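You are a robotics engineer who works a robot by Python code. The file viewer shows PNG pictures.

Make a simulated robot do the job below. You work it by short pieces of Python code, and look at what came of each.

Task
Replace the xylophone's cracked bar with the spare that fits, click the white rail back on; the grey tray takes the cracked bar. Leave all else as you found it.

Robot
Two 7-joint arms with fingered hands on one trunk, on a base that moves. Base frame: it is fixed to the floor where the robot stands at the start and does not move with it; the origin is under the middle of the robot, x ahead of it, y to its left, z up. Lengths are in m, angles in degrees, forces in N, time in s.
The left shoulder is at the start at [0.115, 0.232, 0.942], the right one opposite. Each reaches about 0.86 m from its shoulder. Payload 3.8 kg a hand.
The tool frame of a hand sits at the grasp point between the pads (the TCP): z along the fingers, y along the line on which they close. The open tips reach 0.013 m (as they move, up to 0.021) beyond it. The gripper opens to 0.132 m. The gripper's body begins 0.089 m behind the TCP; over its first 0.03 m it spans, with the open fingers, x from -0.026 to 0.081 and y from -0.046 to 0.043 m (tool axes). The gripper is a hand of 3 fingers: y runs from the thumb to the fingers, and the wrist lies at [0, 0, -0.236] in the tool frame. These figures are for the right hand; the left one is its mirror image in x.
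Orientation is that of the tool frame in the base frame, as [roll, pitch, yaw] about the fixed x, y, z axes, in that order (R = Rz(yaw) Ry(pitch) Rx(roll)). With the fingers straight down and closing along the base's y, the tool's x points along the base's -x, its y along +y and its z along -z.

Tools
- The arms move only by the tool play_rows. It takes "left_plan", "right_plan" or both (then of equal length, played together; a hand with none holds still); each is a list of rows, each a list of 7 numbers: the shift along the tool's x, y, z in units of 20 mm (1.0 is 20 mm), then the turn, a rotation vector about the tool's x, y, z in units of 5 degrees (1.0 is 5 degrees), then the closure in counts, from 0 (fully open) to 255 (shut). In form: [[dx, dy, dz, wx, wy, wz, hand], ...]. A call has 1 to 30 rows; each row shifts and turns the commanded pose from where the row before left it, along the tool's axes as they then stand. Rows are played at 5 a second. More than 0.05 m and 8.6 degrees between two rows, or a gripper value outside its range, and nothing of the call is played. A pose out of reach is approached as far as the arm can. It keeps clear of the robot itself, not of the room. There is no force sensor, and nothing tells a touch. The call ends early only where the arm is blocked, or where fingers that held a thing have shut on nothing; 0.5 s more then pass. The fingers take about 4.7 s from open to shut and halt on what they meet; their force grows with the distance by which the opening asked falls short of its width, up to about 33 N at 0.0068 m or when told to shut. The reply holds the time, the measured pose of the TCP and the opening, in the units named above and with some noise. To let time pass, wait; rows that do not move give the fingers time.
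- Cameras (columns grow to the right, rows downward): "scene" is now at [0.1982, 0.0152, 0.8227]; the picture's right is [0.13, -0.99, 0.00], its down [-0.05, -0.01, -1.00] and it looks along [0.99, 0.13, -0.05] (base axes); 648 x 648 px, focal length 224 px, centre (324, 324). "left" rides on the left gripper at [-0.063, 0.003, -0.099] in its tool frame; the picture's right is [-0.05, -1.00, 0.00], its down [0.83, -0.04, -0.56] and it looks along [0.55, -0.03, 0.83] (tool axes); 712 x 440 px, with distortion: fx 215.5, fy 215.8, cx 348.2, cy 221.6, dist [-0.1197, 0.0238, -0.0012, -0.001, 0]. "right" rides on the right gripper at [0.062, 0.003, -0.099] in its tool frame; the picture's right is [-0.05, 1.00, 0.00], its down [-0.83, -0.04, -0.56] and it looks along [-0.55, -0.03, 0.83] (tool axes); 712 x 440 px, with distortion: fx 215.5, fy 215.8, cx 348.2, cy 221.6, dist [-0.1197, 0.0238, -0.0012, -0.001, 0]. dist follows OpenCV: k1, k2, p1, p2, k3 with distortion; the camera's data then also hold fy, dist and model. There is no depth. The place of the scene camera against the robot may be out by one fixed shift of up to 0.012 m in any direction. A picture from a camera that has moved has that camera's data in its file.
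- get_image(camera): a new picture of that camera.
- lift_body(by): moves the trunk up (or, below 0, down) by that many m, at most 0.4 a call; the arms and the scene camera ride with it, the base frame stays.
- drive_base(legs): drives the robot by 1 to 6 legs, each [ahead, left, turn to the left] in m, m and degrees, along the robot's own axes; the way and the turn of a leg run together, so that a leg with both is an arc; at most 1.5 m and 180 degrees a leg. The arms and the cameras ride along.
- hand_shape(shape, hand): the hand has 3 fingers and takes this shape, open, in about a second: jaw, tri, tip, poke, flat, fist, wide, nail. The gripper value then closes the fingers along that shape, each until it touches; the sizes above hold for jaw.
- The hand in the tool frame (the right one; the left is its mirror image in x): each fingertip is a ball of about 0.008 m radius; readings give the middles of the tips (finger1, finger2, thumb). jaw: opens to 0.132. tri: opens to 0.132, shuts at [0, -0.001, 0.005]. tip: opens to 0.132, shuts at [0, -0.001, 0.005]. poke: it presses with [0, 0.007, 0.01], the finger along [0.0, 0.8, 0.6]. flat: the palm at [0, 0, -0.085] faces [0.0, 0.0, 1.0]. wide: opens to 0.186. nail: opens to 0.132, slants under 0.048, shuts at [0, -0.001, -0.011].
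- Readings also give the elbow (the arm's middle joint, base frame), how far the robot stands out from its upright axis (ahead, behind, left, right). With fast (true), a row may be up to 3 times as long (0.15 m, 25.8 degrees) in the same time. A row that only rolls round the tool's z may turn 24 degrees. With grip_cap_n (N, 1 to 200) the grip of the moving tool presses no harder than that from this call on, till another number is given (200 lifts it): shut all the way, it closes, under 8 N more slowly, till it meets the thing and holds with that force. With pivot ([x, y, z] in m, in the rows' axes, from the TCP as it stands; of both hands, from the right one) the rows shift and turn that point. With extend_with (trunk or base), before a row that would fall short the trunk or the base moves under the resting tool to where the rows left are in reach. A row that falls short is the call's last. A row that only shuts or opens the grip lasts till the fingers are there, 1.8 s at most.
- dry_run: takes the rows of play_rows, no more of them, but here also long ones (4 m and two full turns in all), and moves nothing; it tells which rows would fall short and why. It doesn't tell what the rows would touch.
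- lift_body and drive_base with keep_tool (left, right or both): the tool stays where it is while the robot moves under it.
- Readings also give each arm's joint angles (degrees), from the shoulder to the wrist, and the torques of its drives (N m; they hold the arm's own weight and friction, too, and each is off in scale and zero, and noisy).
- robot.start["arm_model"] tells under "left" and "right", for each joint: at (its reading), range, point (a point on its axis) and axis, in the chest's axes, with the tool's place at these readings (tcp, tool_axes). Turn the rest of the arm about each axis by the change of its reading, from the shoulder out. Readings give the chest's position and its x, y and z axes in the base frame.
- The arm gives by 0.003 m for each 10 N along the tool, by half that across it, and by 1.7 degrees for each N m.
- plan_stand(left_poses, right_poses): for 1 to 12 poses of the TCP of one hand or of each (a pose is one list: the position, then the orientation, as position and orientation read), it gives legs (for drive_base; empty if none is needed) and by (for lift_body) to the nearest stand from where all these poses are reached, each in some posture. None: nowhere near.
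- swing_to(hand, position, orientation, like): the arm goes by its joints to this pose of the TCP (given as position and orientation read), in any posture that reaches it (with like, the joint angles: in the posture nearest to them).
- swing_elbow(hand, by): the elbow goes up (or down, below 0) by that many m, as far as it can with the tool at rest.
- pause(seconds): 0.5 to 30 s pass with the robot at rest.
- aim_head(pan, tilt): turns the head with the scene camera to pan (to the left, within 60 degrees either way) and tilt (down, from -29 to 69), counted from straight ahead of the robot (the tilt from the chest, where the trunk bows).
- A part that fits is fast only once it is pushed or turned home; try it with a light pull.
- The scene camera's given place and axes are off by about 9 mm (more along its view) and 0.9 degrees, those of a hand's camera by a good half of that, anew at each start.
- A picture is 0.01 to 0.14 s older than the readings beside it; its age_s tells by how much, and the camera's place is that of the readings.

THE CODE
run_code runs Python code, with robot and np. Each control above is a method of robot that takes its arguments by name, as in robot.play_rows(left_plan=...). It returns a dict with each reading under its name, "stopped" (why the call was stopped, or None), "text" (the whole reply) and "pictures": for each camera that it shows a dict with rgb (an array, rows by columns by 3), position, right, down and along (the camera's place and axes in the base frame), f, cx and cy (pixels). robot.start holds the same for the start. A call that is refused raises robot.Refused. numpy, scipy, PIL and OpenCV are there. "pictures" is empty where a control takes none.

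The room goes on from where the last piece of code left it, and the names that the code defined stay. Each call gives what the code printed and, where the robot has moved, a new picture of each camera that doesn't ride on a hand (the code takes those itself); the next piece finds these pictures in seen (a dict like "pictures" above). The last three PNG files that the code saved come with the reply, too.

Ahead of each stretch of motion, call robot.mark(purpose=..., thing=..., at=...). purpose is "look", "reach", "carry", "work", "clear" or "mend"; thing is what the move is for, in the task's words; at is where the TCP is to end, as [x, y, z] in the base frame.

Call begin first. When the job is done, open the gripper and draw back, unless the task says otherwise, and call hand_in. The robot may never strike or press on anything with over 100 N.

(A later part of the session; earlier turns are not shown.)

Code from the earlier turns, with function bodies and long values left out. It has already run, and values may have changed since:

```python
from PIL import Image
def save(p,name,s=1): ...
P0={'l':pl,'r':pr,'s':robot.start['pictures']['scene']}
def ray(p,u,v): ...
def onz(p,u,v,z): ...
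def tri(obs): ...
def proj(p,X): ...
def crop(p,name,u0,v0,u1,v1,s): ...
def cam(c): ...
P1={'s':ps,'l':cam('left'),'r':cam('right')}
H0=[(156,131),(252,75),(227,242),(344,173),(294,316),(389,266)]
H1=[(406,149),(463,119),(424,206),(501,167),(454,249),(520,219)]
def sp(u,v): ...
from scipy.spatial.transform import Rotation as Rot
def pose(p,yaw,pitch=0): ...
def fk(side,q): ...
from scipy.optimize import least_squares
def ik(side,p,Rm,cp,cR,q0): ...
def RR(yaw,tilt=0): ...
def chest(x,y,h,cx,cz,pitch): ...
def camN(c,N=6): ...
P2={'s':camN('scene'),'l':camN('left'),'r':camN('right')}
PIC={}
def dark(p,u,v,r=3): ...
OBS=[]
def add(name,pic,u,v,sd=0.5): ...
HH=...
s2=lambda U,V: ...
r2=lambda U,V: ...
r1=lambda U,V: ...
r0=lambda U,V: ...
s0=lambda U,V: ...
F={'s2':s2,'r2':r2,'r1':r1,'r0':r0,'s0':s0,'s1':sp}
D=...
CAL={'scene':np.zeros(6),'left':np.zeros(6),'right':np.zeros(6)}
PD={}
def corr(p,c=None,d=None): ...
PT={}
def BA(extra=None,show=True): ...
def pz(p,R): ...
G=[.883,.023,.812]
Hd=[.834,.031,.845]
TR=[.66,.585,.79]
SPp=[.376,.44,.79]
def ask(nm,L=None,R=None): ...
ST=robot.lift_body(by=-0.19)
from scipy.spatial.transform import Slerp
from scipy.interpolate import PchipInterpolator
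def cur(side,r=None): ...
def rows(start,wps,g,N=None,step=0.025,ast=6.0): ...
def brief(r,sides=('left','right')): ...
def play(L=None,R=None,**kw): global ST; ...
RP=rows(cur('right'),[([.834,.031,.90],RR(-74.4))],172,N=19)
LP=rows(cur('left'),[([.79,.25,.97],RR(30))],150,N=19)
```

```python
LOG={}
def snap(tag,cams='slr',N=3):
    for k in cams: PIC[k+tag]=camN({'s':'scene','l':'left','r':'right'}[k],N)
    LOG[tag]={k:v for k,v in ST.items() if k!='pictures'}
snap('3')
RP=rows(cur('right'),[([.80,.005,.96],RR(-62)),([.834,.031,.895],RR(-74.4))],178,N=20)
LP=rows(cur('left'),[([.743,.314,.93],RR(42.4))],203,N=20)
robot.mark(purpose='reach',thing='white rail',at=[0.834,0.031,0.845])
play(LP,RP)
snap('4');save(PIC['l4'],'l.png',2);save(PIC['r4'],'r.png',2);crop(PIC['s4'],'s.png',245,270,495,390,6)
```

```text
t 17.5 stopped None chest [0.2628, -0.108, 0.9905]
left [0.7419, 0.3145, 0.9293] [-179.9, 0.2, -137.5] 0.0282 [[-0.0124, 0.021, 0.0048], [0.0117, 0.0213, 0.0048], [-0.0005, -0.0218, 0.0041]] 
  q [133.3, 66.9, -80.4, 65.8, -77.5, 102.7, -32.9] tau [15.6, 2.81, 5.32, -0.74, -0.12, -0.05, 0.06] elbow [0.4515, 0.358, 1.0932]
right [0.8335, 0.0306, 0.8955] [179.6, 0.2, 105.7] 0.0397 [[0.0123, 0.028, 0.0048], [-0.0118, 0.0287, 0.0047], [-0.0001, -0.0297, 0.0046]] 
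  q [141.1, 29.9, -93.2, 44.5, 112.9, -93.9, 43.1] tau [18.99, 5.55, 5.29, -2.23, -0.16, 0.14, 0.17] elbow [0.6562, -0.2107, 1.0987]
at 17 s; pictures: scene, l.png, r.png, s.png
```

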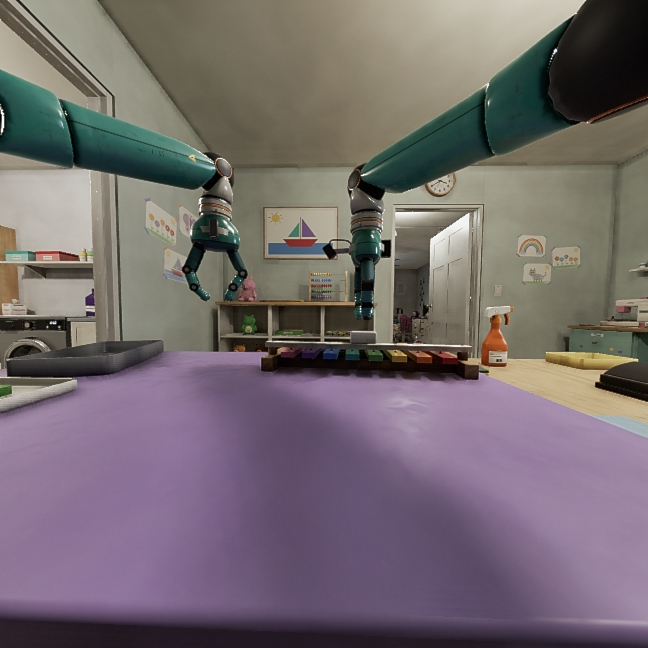

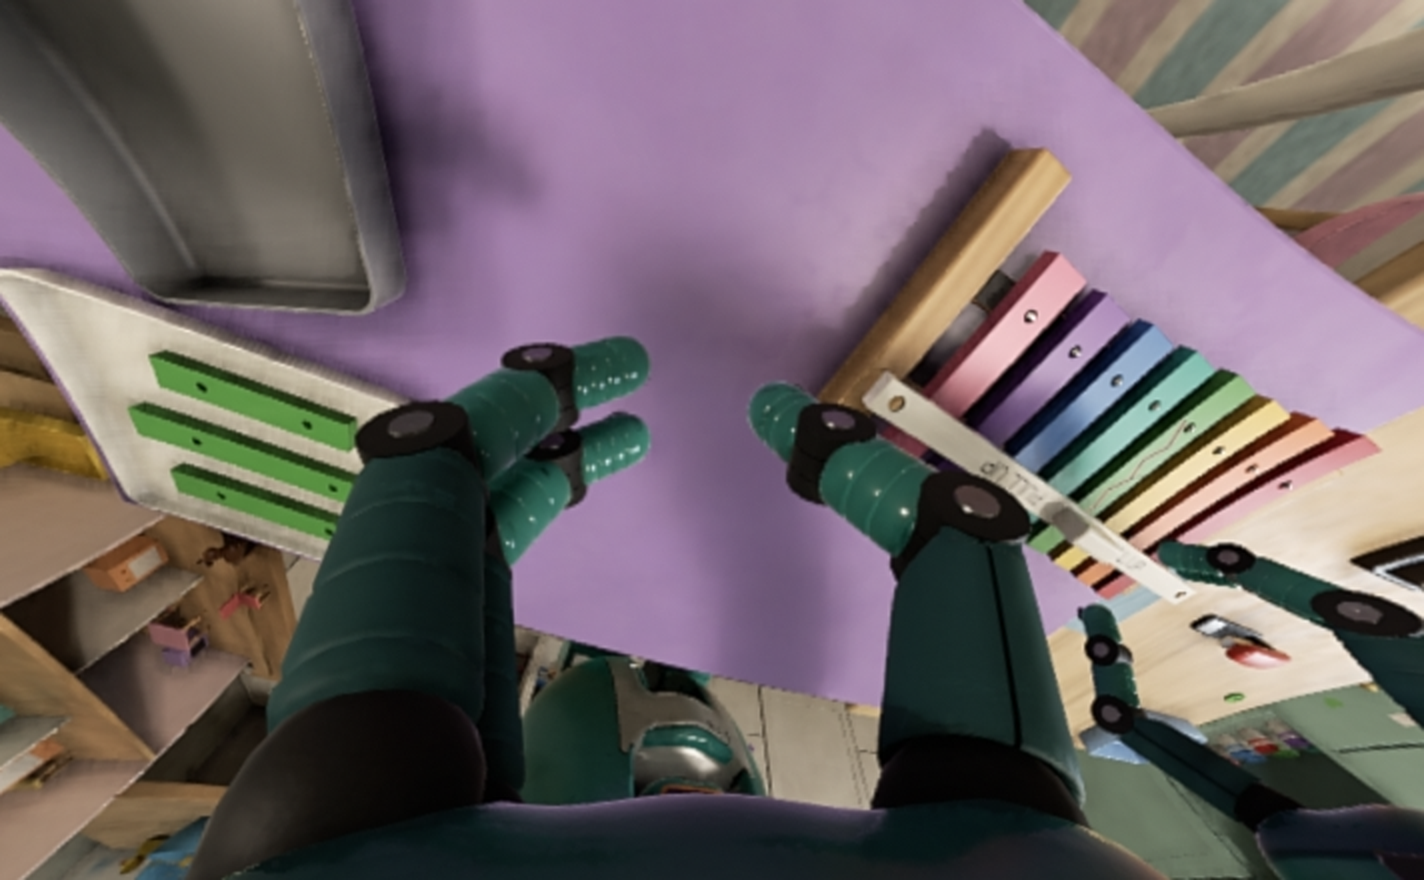

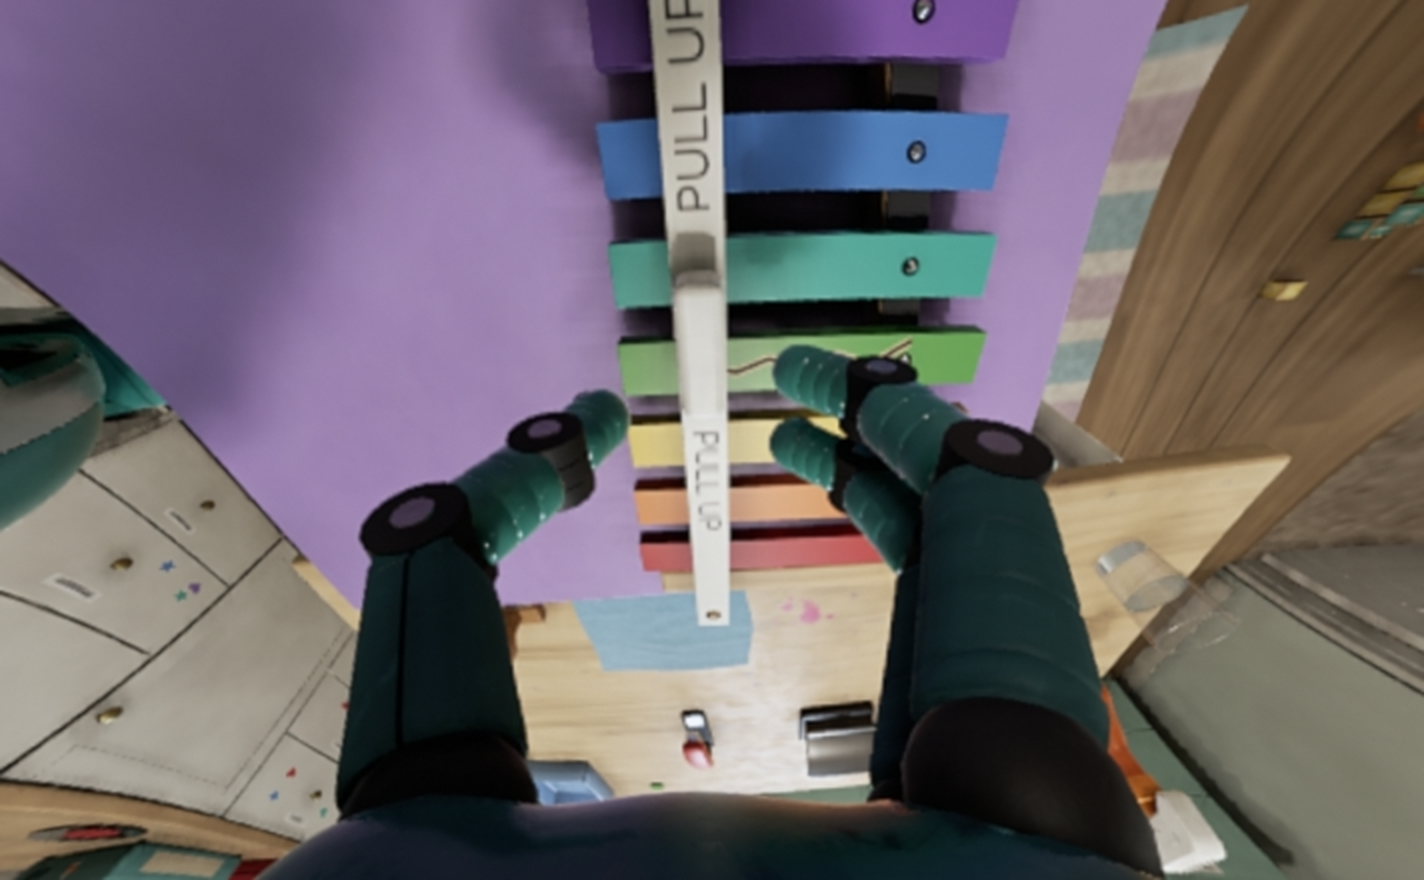

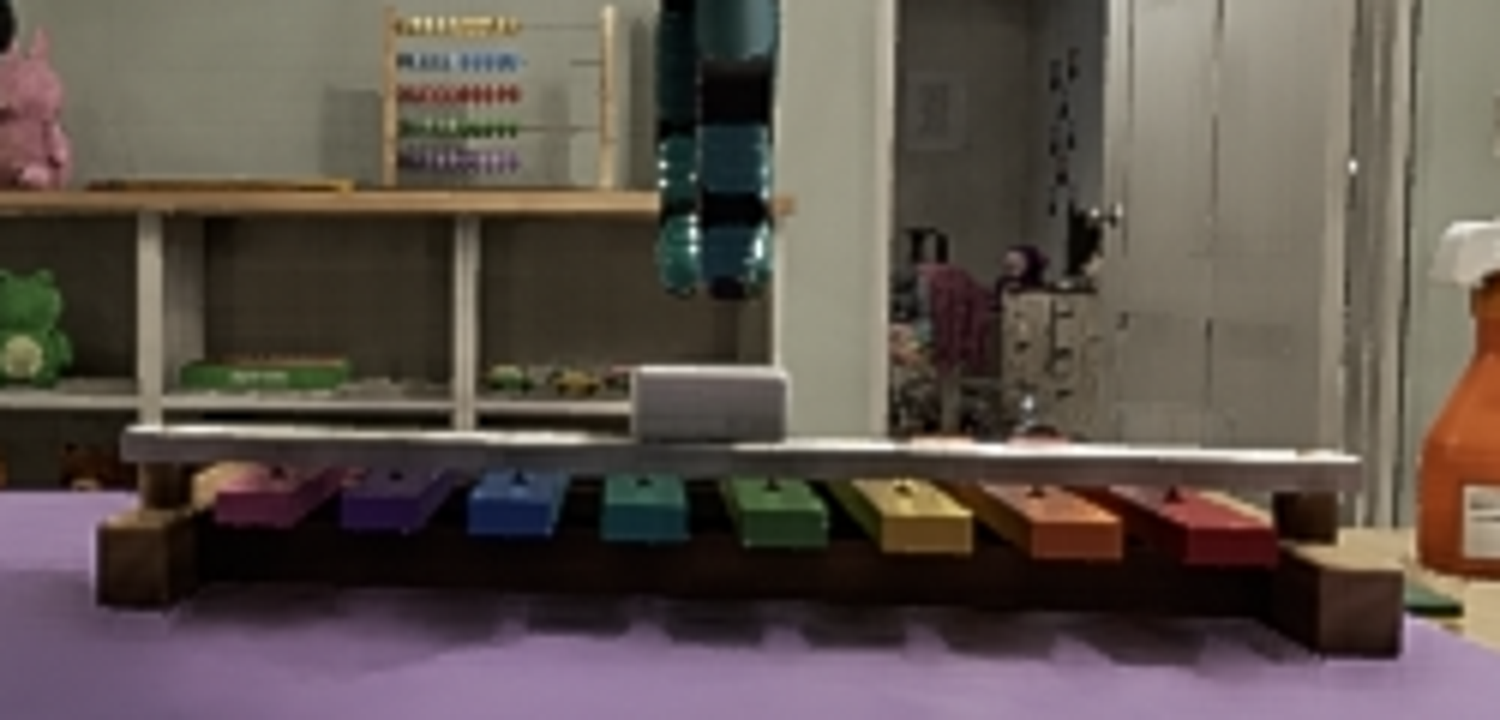

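```python
crop(PIC['l4'],'l.png',420,110,700,310,5);crop(PIC['r4'],'r.png',285,0,525,210,6);crop(PIC['r4'],'r2.png',270,160,450,330,7)
for k in ('0','1','2','3','4'):
    for s in ('left','right'):
        p=PIC[s[0]+k];r=LOG.get(k,robot.start if k=='0' else None)
        if r is None: continue
        P,R=cur(s,r);print(k,s,R.T@(p['position']-P),R.T@p['right'],R.T@p['along'])
```

```text
0 left [-0.0642  0.0027 -0.0995] [-0.0521 -0.9986  0.0007] [ 0.5557 -0.0286  0.8308]
0 right [ 0.0618  0.0033 -0.0973] [-0.055   0.9985 -0.0005] [-0.5538 -0.0302  0.8321]
3 left [-0.0623  0.0021 -0.0986] [-0.0517 -0.9986  0.0002] [ 0.5547 -0.0285  0.8314]
3 right [ 0.063   0.0022 -0.1001] [-0.0526  0.9986 -0.0007] [-0.5557 -0.0286  0.8308]
4 left [-0.0633  0.0029 -0.0994] [-0.0531 -0.9986  0.0015] [ 0.5548 -0.0282  0.8314]
4 right [ 0.0613  0.0033 -0.099 ] [-0.0526  0.9986  0.0006] [-0.554  -0.0296  0.832 ]
at 17 s; pictures: l.png, r.png, r2.png
```

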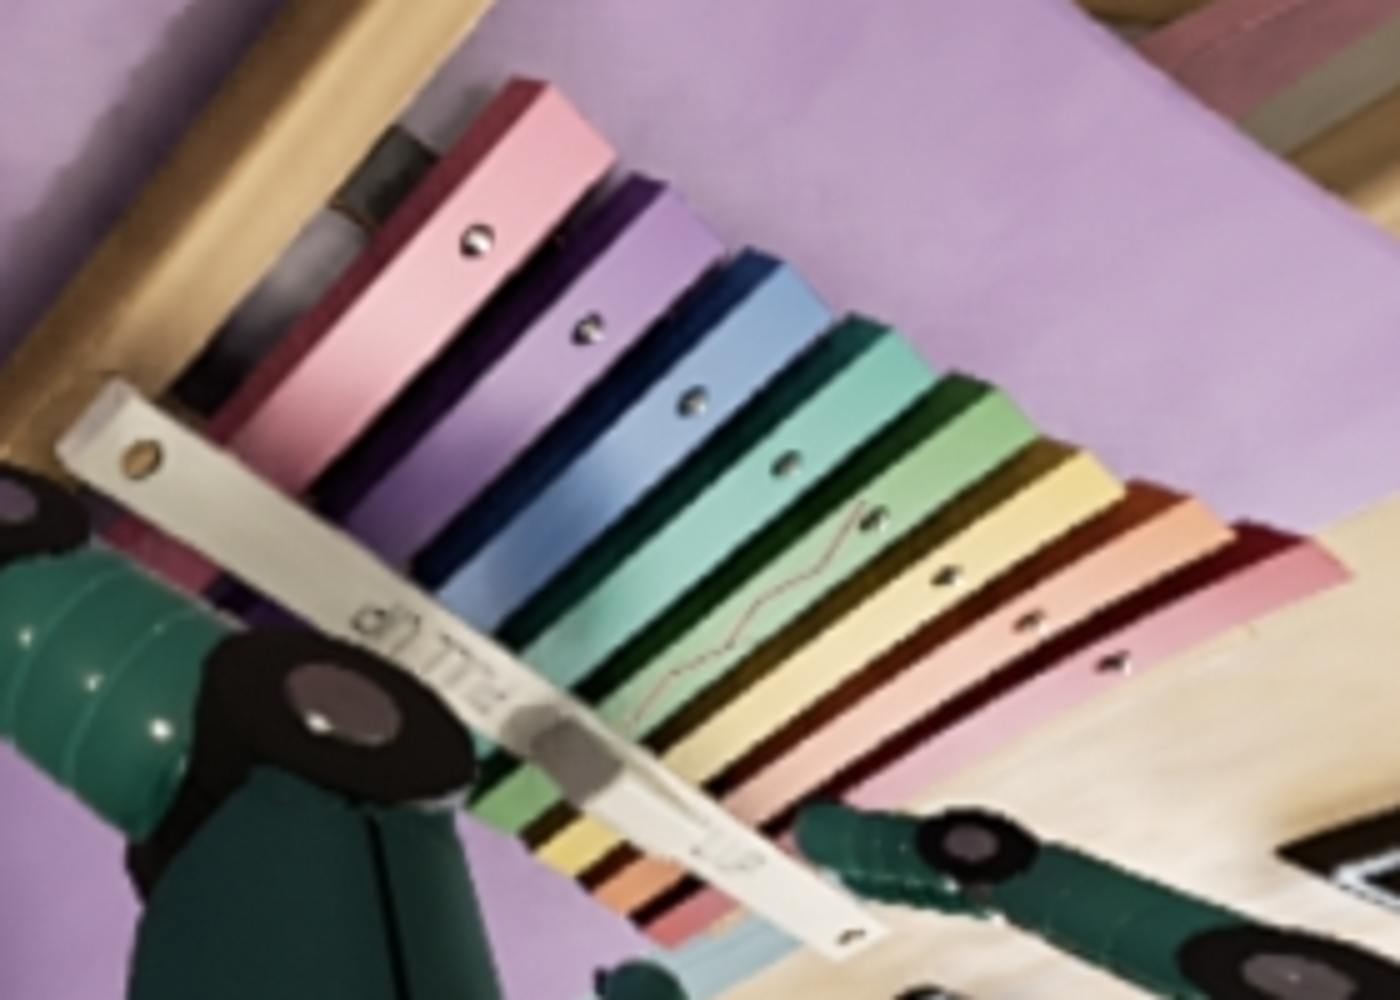

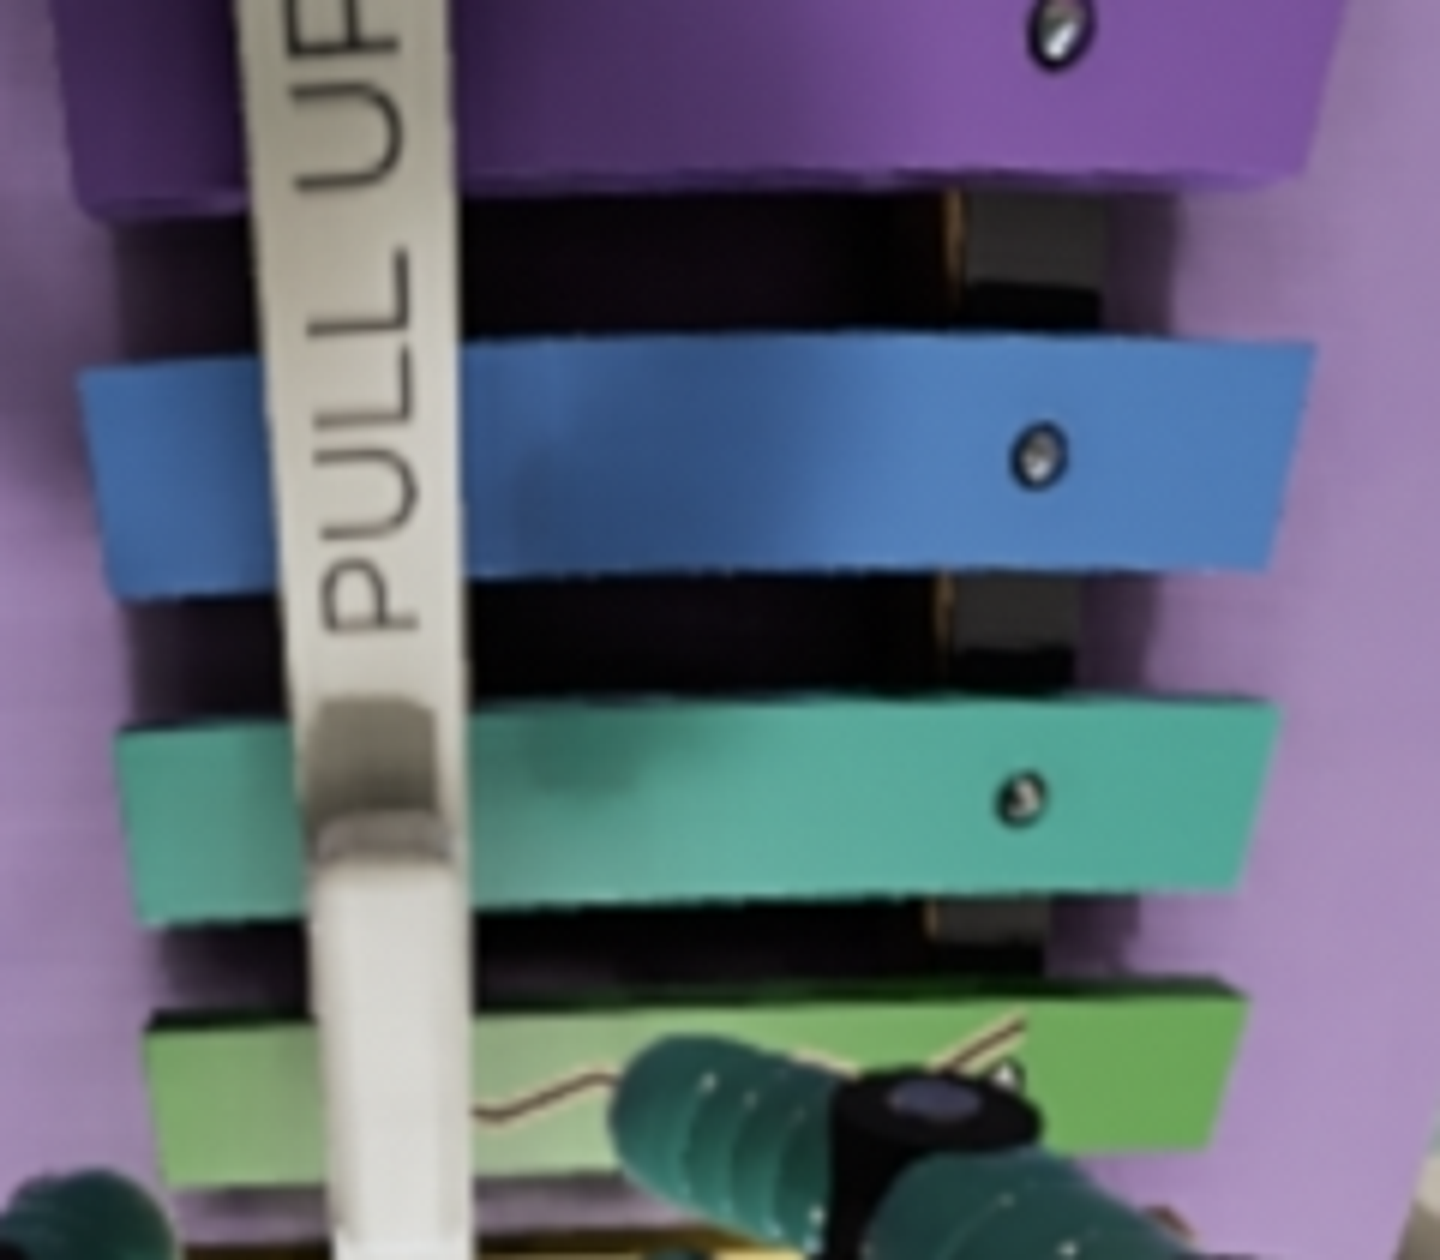

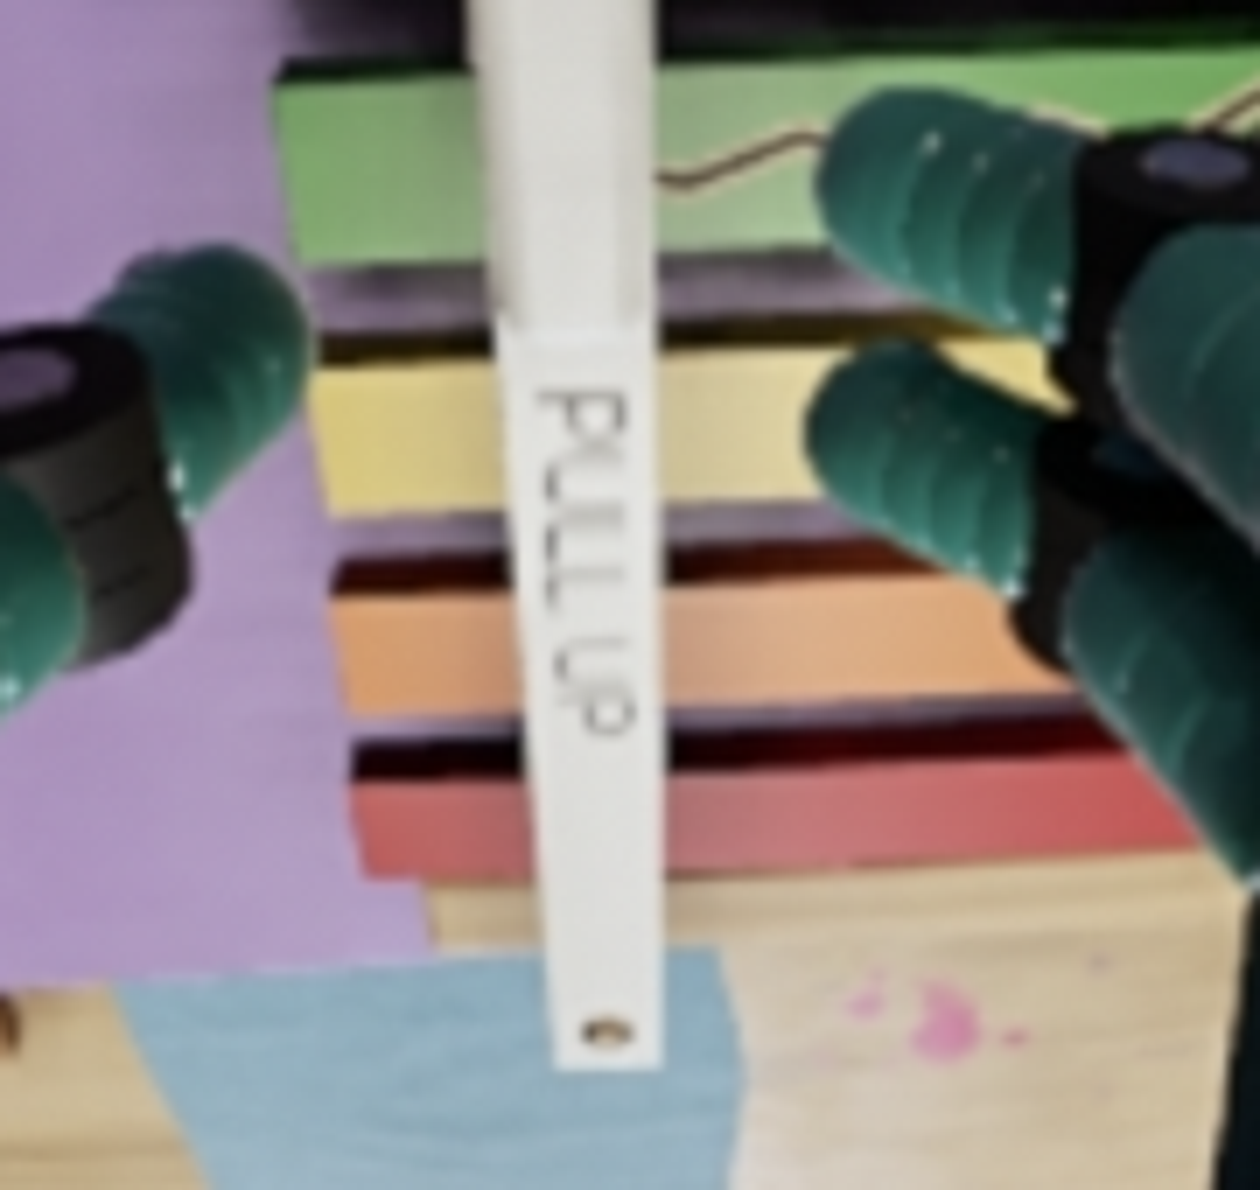

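```python
def addc(pic,u0,v0,s,d,sd=0.5):
    for k,(U,V) in d.items(): add(k,pic,u0+U/s,v0+V/s,sd)
addc('l4',420,110,5,{'dowL':(142,459),'dowR':(852,936),'pinP':(476,242),'pinV':(588,330),'pinB':(692,403),'pinT':(786,464),'pinG':(872,518),'pinY':(946,576),'pinO':(1029,622),'pinR':(1112,662),'gFL':(994,387),'gFR':(1040,436),'gNL':(471,808),'gNR':(514,835),'tFL':(887,327),'bFL':(785,262),'bFR':(834,320),'railNR':(836,962),'railFR':(888,932),'railNL':(73,470),'railFL':(133,392),'yFL':(1082,450),'yFR':(1126,492)})
addc('r4',285,0,6,{'pinV':(1059,26),'pinB':(1039,456),'pinT':(1022,799),'gFL':(1250,997),'gFR':(1210,1148),'gNL':(143,1032),'gNR':(163,1187),'tFL':(1284,706),'bFL':(1317,345),'bFR':(1268,570),'bNL':(77,376),'bNR':(110,596),'tNL':(114,737),'tNR':(140,924)})
addc('r4',270,160,7,{'dowR':(607,1033),'railNR':(556,1070),'railFR':(664,1068)})
addc('s4',245,270,6,{'footL':(98,607),'footL2':(168,607),'footR':(1402,657),'topR':(1402,572),'topL':(98,526),'railNL':(122,433),'railNR':(1360,462),'gNL':(741,512),'gNR':(828,513),'bNL':(470,505),'bNR':(554,507),'tNL':(603,508),'tNR':(689,510)},0.7)
addc('s2',245,415,6,{'bNL':(455,388),'bNR':(542,392),'tNL':(591,408),'tNR':(680,413),'tFL':(604,121),'bFL':(502,122),'bFR':(564,123),'yFL':(807,120),'yFR':(868,121)},0.7)
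add('clock','s4',440,181,1)
for k,(u,v) in {'h0':(202,387),'h1':(307,424),'h2':(197,441),'h3':(333,488),'h4':(222,495)}.items(): add(k,'l4',*dark(PIC['l4'],u/2,v/2,3),0.4)
def ortho(M): U,_,Vt=np.linalg.svd(M);return U@Vt
MNT={}
for s,sg in (('left',-1),('right',1)):
    ri=np.array([-.0523,sg*.9986,0]);al=np.array([-sg*.5548,-.0291,.8315]);MNT[s]=(np.array([sg*.0626,.003,-.099]),ortho(np.stack([ri,np.cross(al,ri),al],1)))
def tool(p):
    m,M=MNT[p['cam']];R=ortho(np.stack([p['right'],p['down'],p['along']],1))@M.T
    return np.asarray(p['position'])-R@m,R
def now(side): return tool(cam(side))
TIPS=[('r4',[.012,.0283,.0048],270+905/7,160+180/7),('r4',[-.012,.0283,.0048],270+885/7,160+425/7),('r4',[0,-.0297,.0044],270+222/7,160+333/7),
('l4',[-.012,.0212,.0048],624/2,362/2),('l4',[.012,.0212,.0048],627/2,436/2),('l4',[0,-.0222,.0041],774/2,407/2)]
def extra(C,X):
    R=[]
    for k,x,u,v in TIPS:
        p=PIC[k];P,M=tool(p);R+=list((proj(corr(p,C[p['cam']]),P+M@np.array(x))[0]-[u,v])/1.5)
    return np.array(R)
print(extra(CAL,None)*1.5)
BA(extra);print(extra(CAL,None)*1.5)
print(tool(PIC['r4']),tool(PIC['l4']))
```

```text
[ 5.897   2.8084  5.1324  5.1623 -1.6377  5.275  -1.7009  3.4285 -1.4982
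  5.2691  3.7899  5.8637]
scene [ 0.0074 -0.0135  0.0048  0.0067  0.0029 -0.0077] [0.0015 0.0016 0.001  0.0024 0.0026 0.0021]
left [-0.0015  0.0065  0.0004  0.0067  0.0013 -0.0027] [0.0006 0.0006 0.0011 0.0019 0.0018 0.0014]
right [ 0.0006  0.0035 -0.002  -0.0001 -0.0084 -0.0055] [0.0006 0.0006 0.001  0.0015 0.0015 0.0017]
bFL [0.9236 0.1343 0.8209] [0.0007 0.0006 0.0012]
bFR [0.9297 0.1106 0.8217] [0.0008 0.0007 0.0012]
bNL [0.7825 0.0946 0.8202] [0.0007 0.0006 0.0014]
bNR [0.7897 0.0714 0.8205] [0.0007 0.0007 0.0014]
clock [ 3.1551 -0.2565  2.3215] [0.1377 0.0138 0.0651]
dowL [0.785  0.2084 0.836 ] [0.0007 0.0009 0.0014]
dowR [ 0.883  -0.1421  0.8365] [0.0008 0.0009 0.0012]
footL [0.7496 0.2091 0.7838] [0.0022 0.0016 0.0018]
footL2 [0.7571 0.1874 0.7837] [0.0022 0.0015 0.0018]
footR [ 0.8543 -0.1622  0.7834] [0.0027 0.0011 0.0019]
gFL [0.9587 0.0593 0.8209] [0.0008 0.0007 0.0013]
gFR [0.9651 0.0357 0.8221] [0.0009 0.0008 0.0013]
gNL [0.8014 0.0157 0.8206] [0.0006 0.0007 0.0012]
gNR [ 0.8078 -0.0088  0.8208] [0.0007 0.0007 0.0012]
h0 [0.4647 0.5145 0.7979] [0.0009 0.0008 0.0015]
h1 [0.492  0.4454 0.7981] [0.0008 0.0007 0.0014]
h2 [0.4077 0.5082 0.798 ] [0.0009 0.0009 0.0015]
h3 [0.4467 0.411  0.7977] [0.0008 0.0007 0.0014]
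h4 [0.3594 0.4814 0.7978] [0.0009 0.0009 0.0016]
h5 [0.3931 0.3968 0.7985] [0.0008 0.0011 0.0018]
hNL [0.8199 0.0544 0.8581] [0.0021 0.0011 0.0017]
hNR [0.8336 0.0076 0.8581] [0.0022 0.001  0.0017]
pinB [0.8953 0.1136 0.8218] [0.0007 0.0006 0.0012]
pinG [0.9272 0.038  0.8214] [0.001  0.0013 0.0014]
pinO [ 0.9571 -0.0395  0.822 ] [0.001  0.001  0.0013]
pinP [0.8667 0.1916 0.8219] [0.0008 0.0009 0.0014]
pinR [ 0.9738 -0.0772  0.8218] [0.001  0.0011 0.0013]
pinT [0.911  0.0758 0.8216] [0.0007 0.0007 0.0013]
pinV [0.8801 0.152  0.8213] [0.0006 0.0006 0.0012]
pinY [ 0.9407 -0.0012  0.8216] [0.0009 0.001  0.0013]
railFR [ 0.895  -0.1506  0.8365] [0.0015 0.0044 0.0027]
railNL [0.7725 0.2168 0.8361] [0.0007 0.0008 0.0013]
railNR [ 0.8764 -0.1558  0.8364] [0.0008 0.0009 0.0012]
tFL [0.9414 0.0968 0.8201] [0.0008 0.0007 0.0013]
tNL [0.7921 0.055  0.8201] [0.0007 0.0007 0.0013]
tNR [0.7988 0.0311 0.8205] [0.0007 0.0007 0.0013]
tabFR [ 0.582  -0.3077  0.779 ] [0.0017 0.0018 0.0024]
topL [0.7488 0.2088 0.8093] [0.0022 0.0016 0.0017]
topR [ 0.8526 -0.1614  0.809 ] [0.002  0.0009 0.0016]
yFL [0.9736 0.0207 0.8209] [0.0012 0.0016 0.0015]
yFR [ 0.9801 -0.0024  0.8217] [0.0012 0.0016 0.0015]
l0 0.08 []; l1 0.59 []; l2 0.2 []; l4 0.26 []; r0 0.47 []; r1 0.32 []; r2 0.28 []; r4 0.19 []; s0 0.21 []; s1 0.28 []; s2 0.29 []; s4 0.27 []; [ 1.3566 -1.3099  1.0836  0.5897 -3.4242  0.6772 -0.4194 -1.3889 -0.4973
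 -0.2034  2.3933  0.6115]
(array([0.834 , 0.0295, 0.8954]), array([[-0.2703,  0.9627,  0.0069],
       [ 0.9628,  0.2704, -0.0007],
       [-0.0025,  0.0065, -1.    ]])) (array([0.7425, 0.315 , 0.9297]), array([[-0.7368, -0.6761,  0.0026],
       [-0.6761,  0.7368,  0.0021],
       [-0.0034, -0.0002, -1.    ]]))
at 17 s; pictures: none, as the robot has not moved
```

```python
HG=np.array([.8345,.0333,.848])
robot.mark(purpose='reach',thing='white rail',at=HG.tolist())
play(R=rows(now('right'),[(HG,RR(-74.4))],200,N=6))
snap('5');print(tool(PIC['r5']))
save(PIC['r5'],'r.png',2);crop(PIC['s5'],'s.png',245,290,495,390,6);crop(PIC['l5'],'l.png',420,140,700,340,5)
```

```text
Traceback (most recent call last):
  File "code17", line 3, in <module>
    play(R=rows(now('right'),[(HG,RR(-74.4))],200,N=6))
                ~~~^^^^^^^^^
  File "code16", line 17, in now
    def now(side): return tool(cam(side))
                          ~~~~^^^^^^^^^^^
  File "code16", line 15, in tool
    m,M=MNT[p['cam']];R=ortho(np.stack([p['right'],p['down'],p['along']],1))@M.T
            ~^^^^^^^
KeyError: 'cam'
at 17 s; pictures: none, as the robot has not moved
```

```python
def now(side): return tool(camN(side,1))
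play(R=rows(now('right'),[(HG,RR(-74.4))],200,N=6))
snap('5');print(tool(PIC['r5']))
save(PIC['r5'],'r.png',2);crop(PIC['s5'],'s.png',245,290,495,390,6);crop(PIC['l5'],'l.png',420,140,700,340,5)
```

```text
t 19.2 stopped None chest [0.263, -0.1081, 0.9901]
right [0.8347, 0.0336, 0.8472] [-179.8, -0.2, 105.6] 0.0285 [[0.012, 0.0229, 0.005], [-0.012, 0.0214, 0.0046], [-0.0005, -0.023, 0.0043]] 
  q [137.8, 29.5, -95.7, 46.8, 113.5, -88.7, 44.1] tau [18.75, 4.95, 5.42, -2.47, -0.19, 0.17, 0.24] elbow [0.6607, -0.2089, 1.0774]
(array([0.8349, 0.035 , 0.8467]), array([[-0.2692,  0.9631, -0.0063],
       [ 0.9631,  0.2692,  0.0026],
       [ 0.0042, -0.0054, -1.    ]]))
at 19 s; pictures: scene, r.png, s.png, l.png
```

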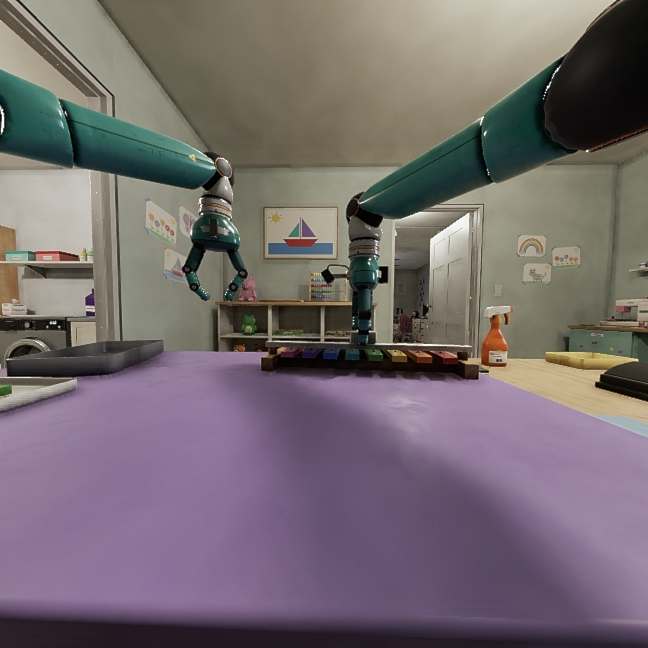

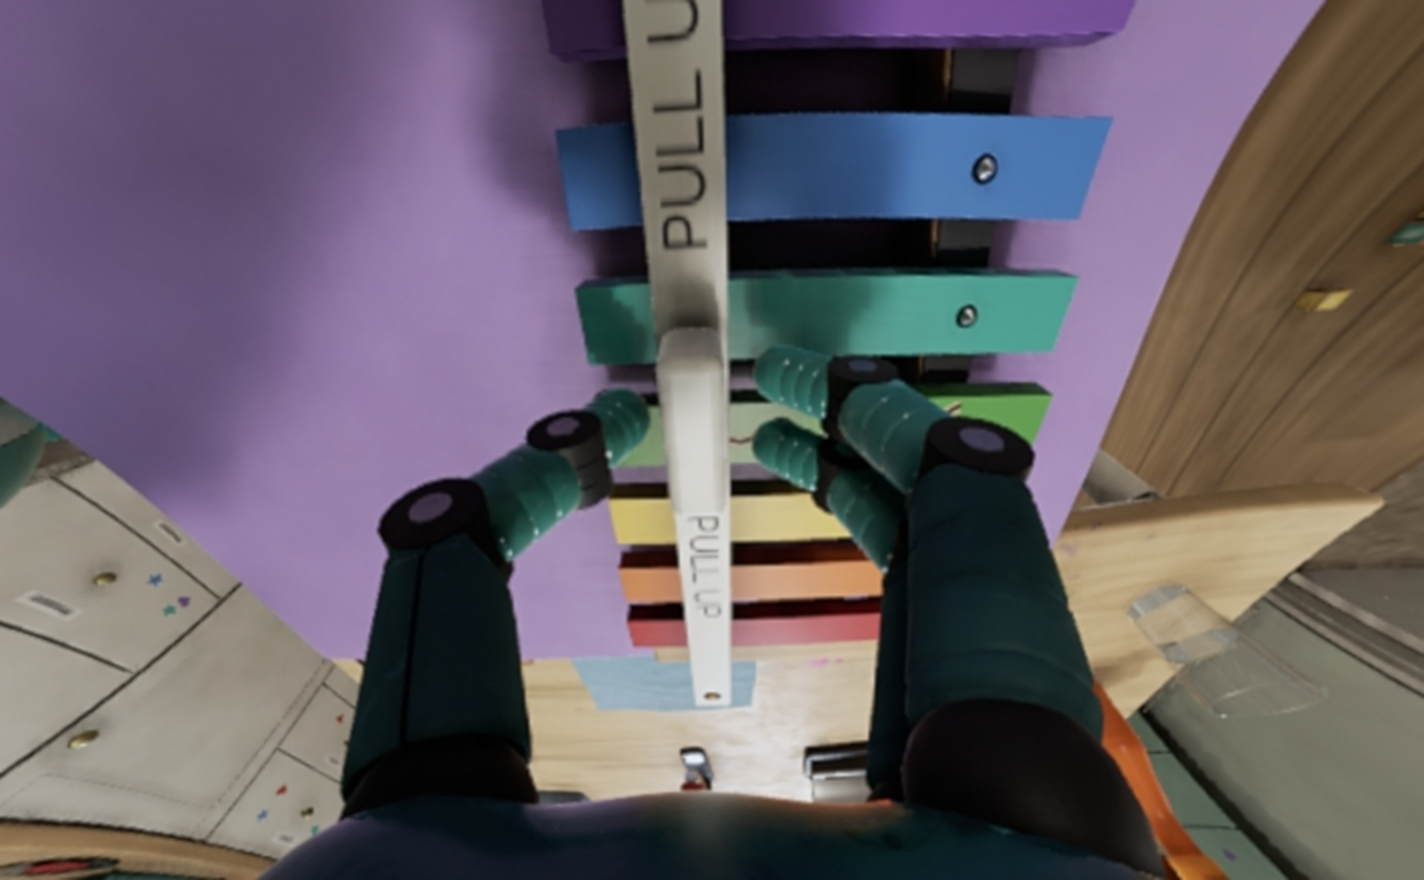

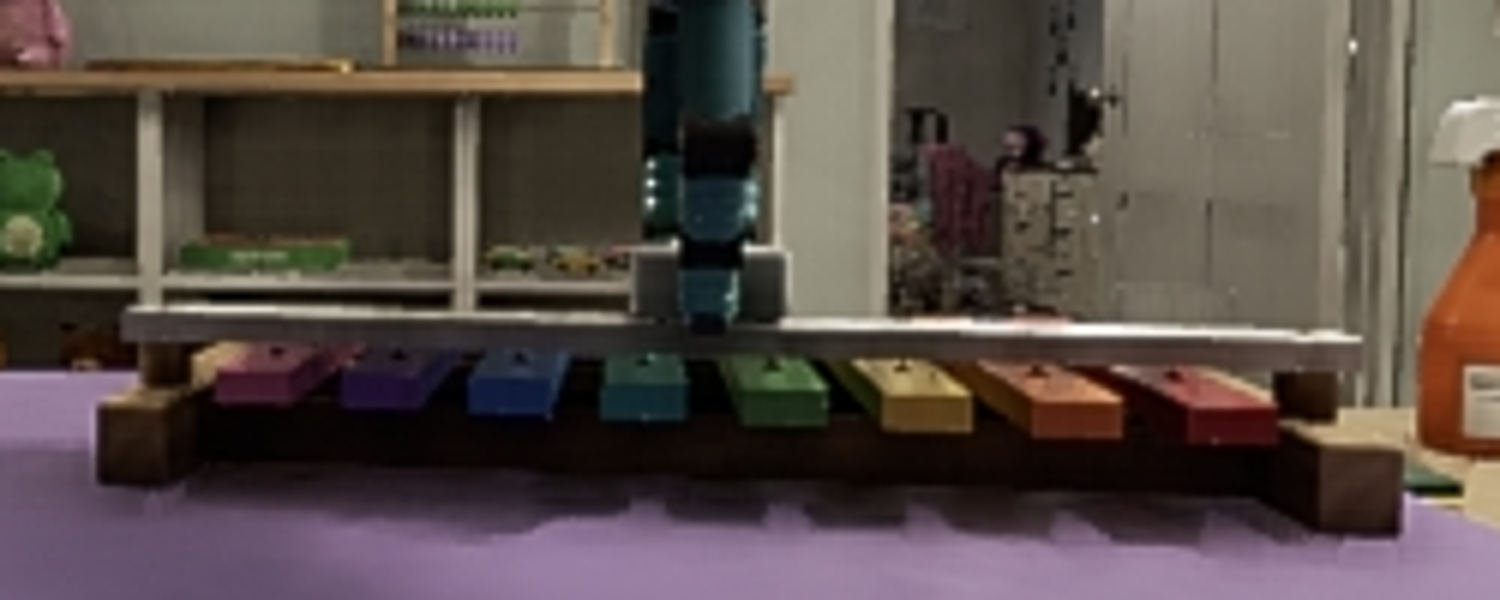

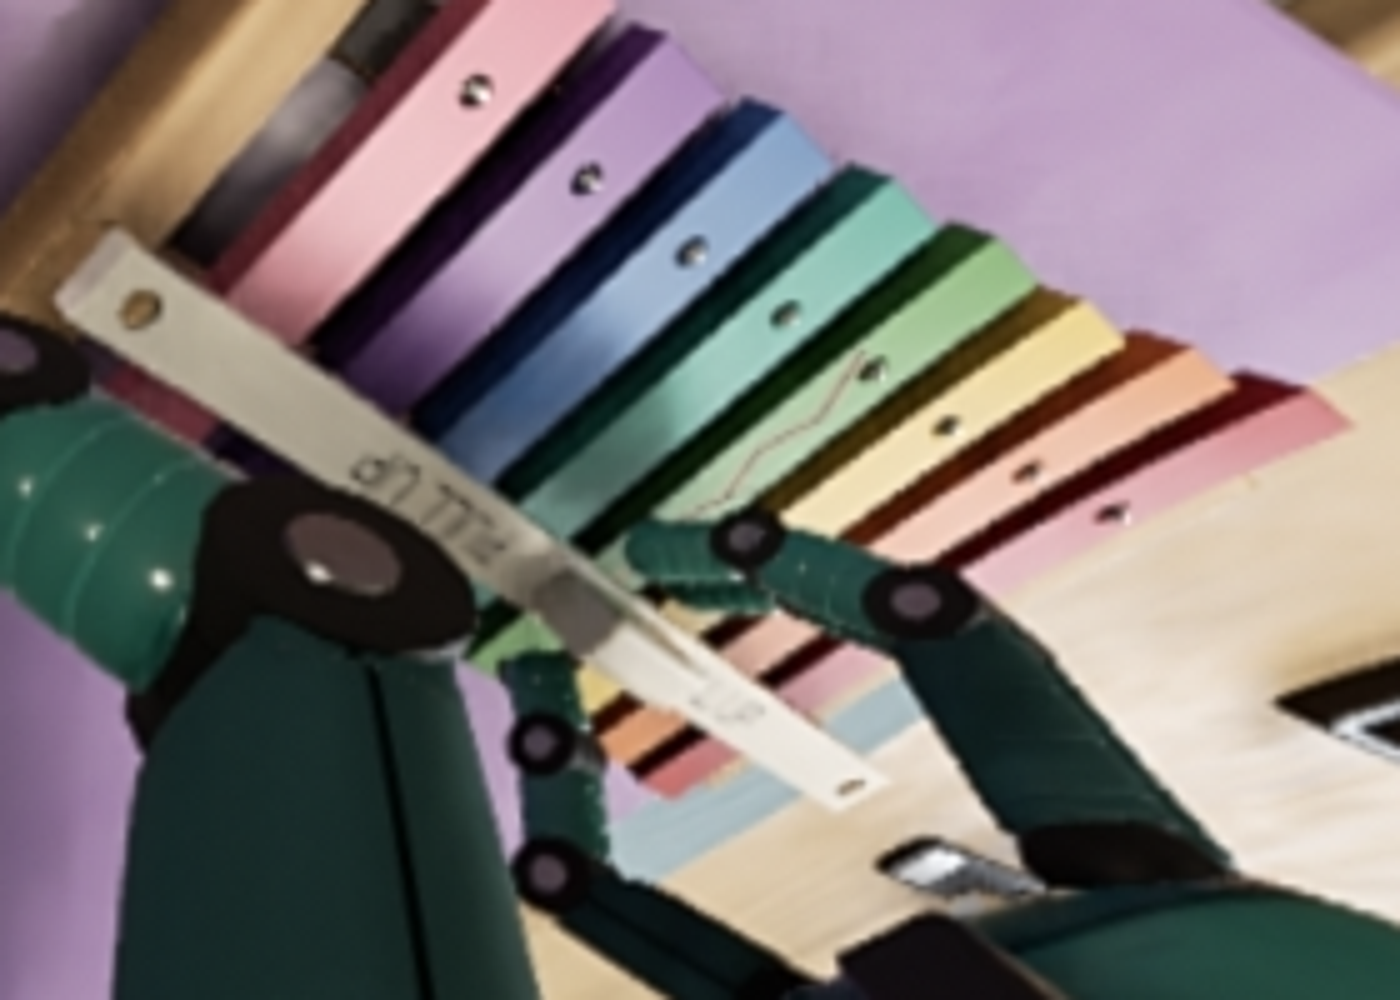

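```python
play(R=[[-.03,-.06,-.1,0,0,0,212],[0,0,0,0,0,0,255],[0,0,0,0,0,0,255]])
snap('6');print(tool(PIC['r6']))
robot.mark(purpose='work',thing='white rail',at=[.834,.033,.90])
play(R=[[0,0,-.1,0,0,0,255]]*3)
snap('7');print(tool(PIC['r7']))
def stack(L,name,box,s,hor=False):
    A=[np.asarray(Image.fromarray(np.asarray(PIC[k]['rgb']).astype(np.uint8)).crop(box).resize((int((box[2]-box[0])*s),int((box[3]-box[1])*s)),Image.BICUBIC)) for k in L]
    Image.fromarray(np.concatenate(A,1 if hor else 0)).save(name)
stack(['s5','s6','s7'],'s.png',(245,320,495,390),6);stack(['r6','r7'],'r.png',(230,0,510,400),2.5,True);crop(PIC['l7'],'l.png',420,140,700,340,5)
```

```text
t 21.1 stopped None chest [0.2632, -0.1081, 0.9901]
right [0.8349, 0.034, 0.8496] [-179.8, -0.2, 105.6] 0.0138 [[0.0124, 0.0128, 0.0055], [-0.0125, 0.0132, 0.005], [-0.0005, -0.0145, 0.0034]] 
  q [138.0, 29.9, -95.6, 47.3, 113.5, -88.8, 44.3] tau [21.12, 5.49, 6.37, -3.74, -0.2, 0.21, 0.13] elbow [0.6628, -0.2107, 1.0794]
(array([0.8359, 0.0328, 0.8492]), array([[-0.2695,  0.963 , -0.0047],
       [ 0.963 ,  0.2695,  0.0032],
       [ 0.0044, -0.0037, -1.    ]]))
t 22.0 stopped None chest [0.2644, -0.1081, 0.9903]
right [0.8353, 0.0335, 0.8545] [-179.8, -0.3, 105.6] 0.0138 [[0.0124, 0.0128, 0.0055], [-0.0125, 0.0132, 0.005], [0.0006, -0.0125, 0.0027]] 
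  q [138.4, 29.8, -95.3, 46.9, 113.6, -89.5, 44.2] tau [21.74, 5.22, 6.73, -3.14, 0.07, -0.13, 0.14] elbow [0.6613, -0.209, 1.0772]
(array([0.8344, 0.0347, 0.854 ]), array([[-0.2696,  0.9629, -0.0069],
       [ 0.963 ,  0.2697,  0.0036],
       [ 0.0053, -0.0057, -1.    ]]))
at 22 s; pictures: scene, s.png, r.png, l.png
```

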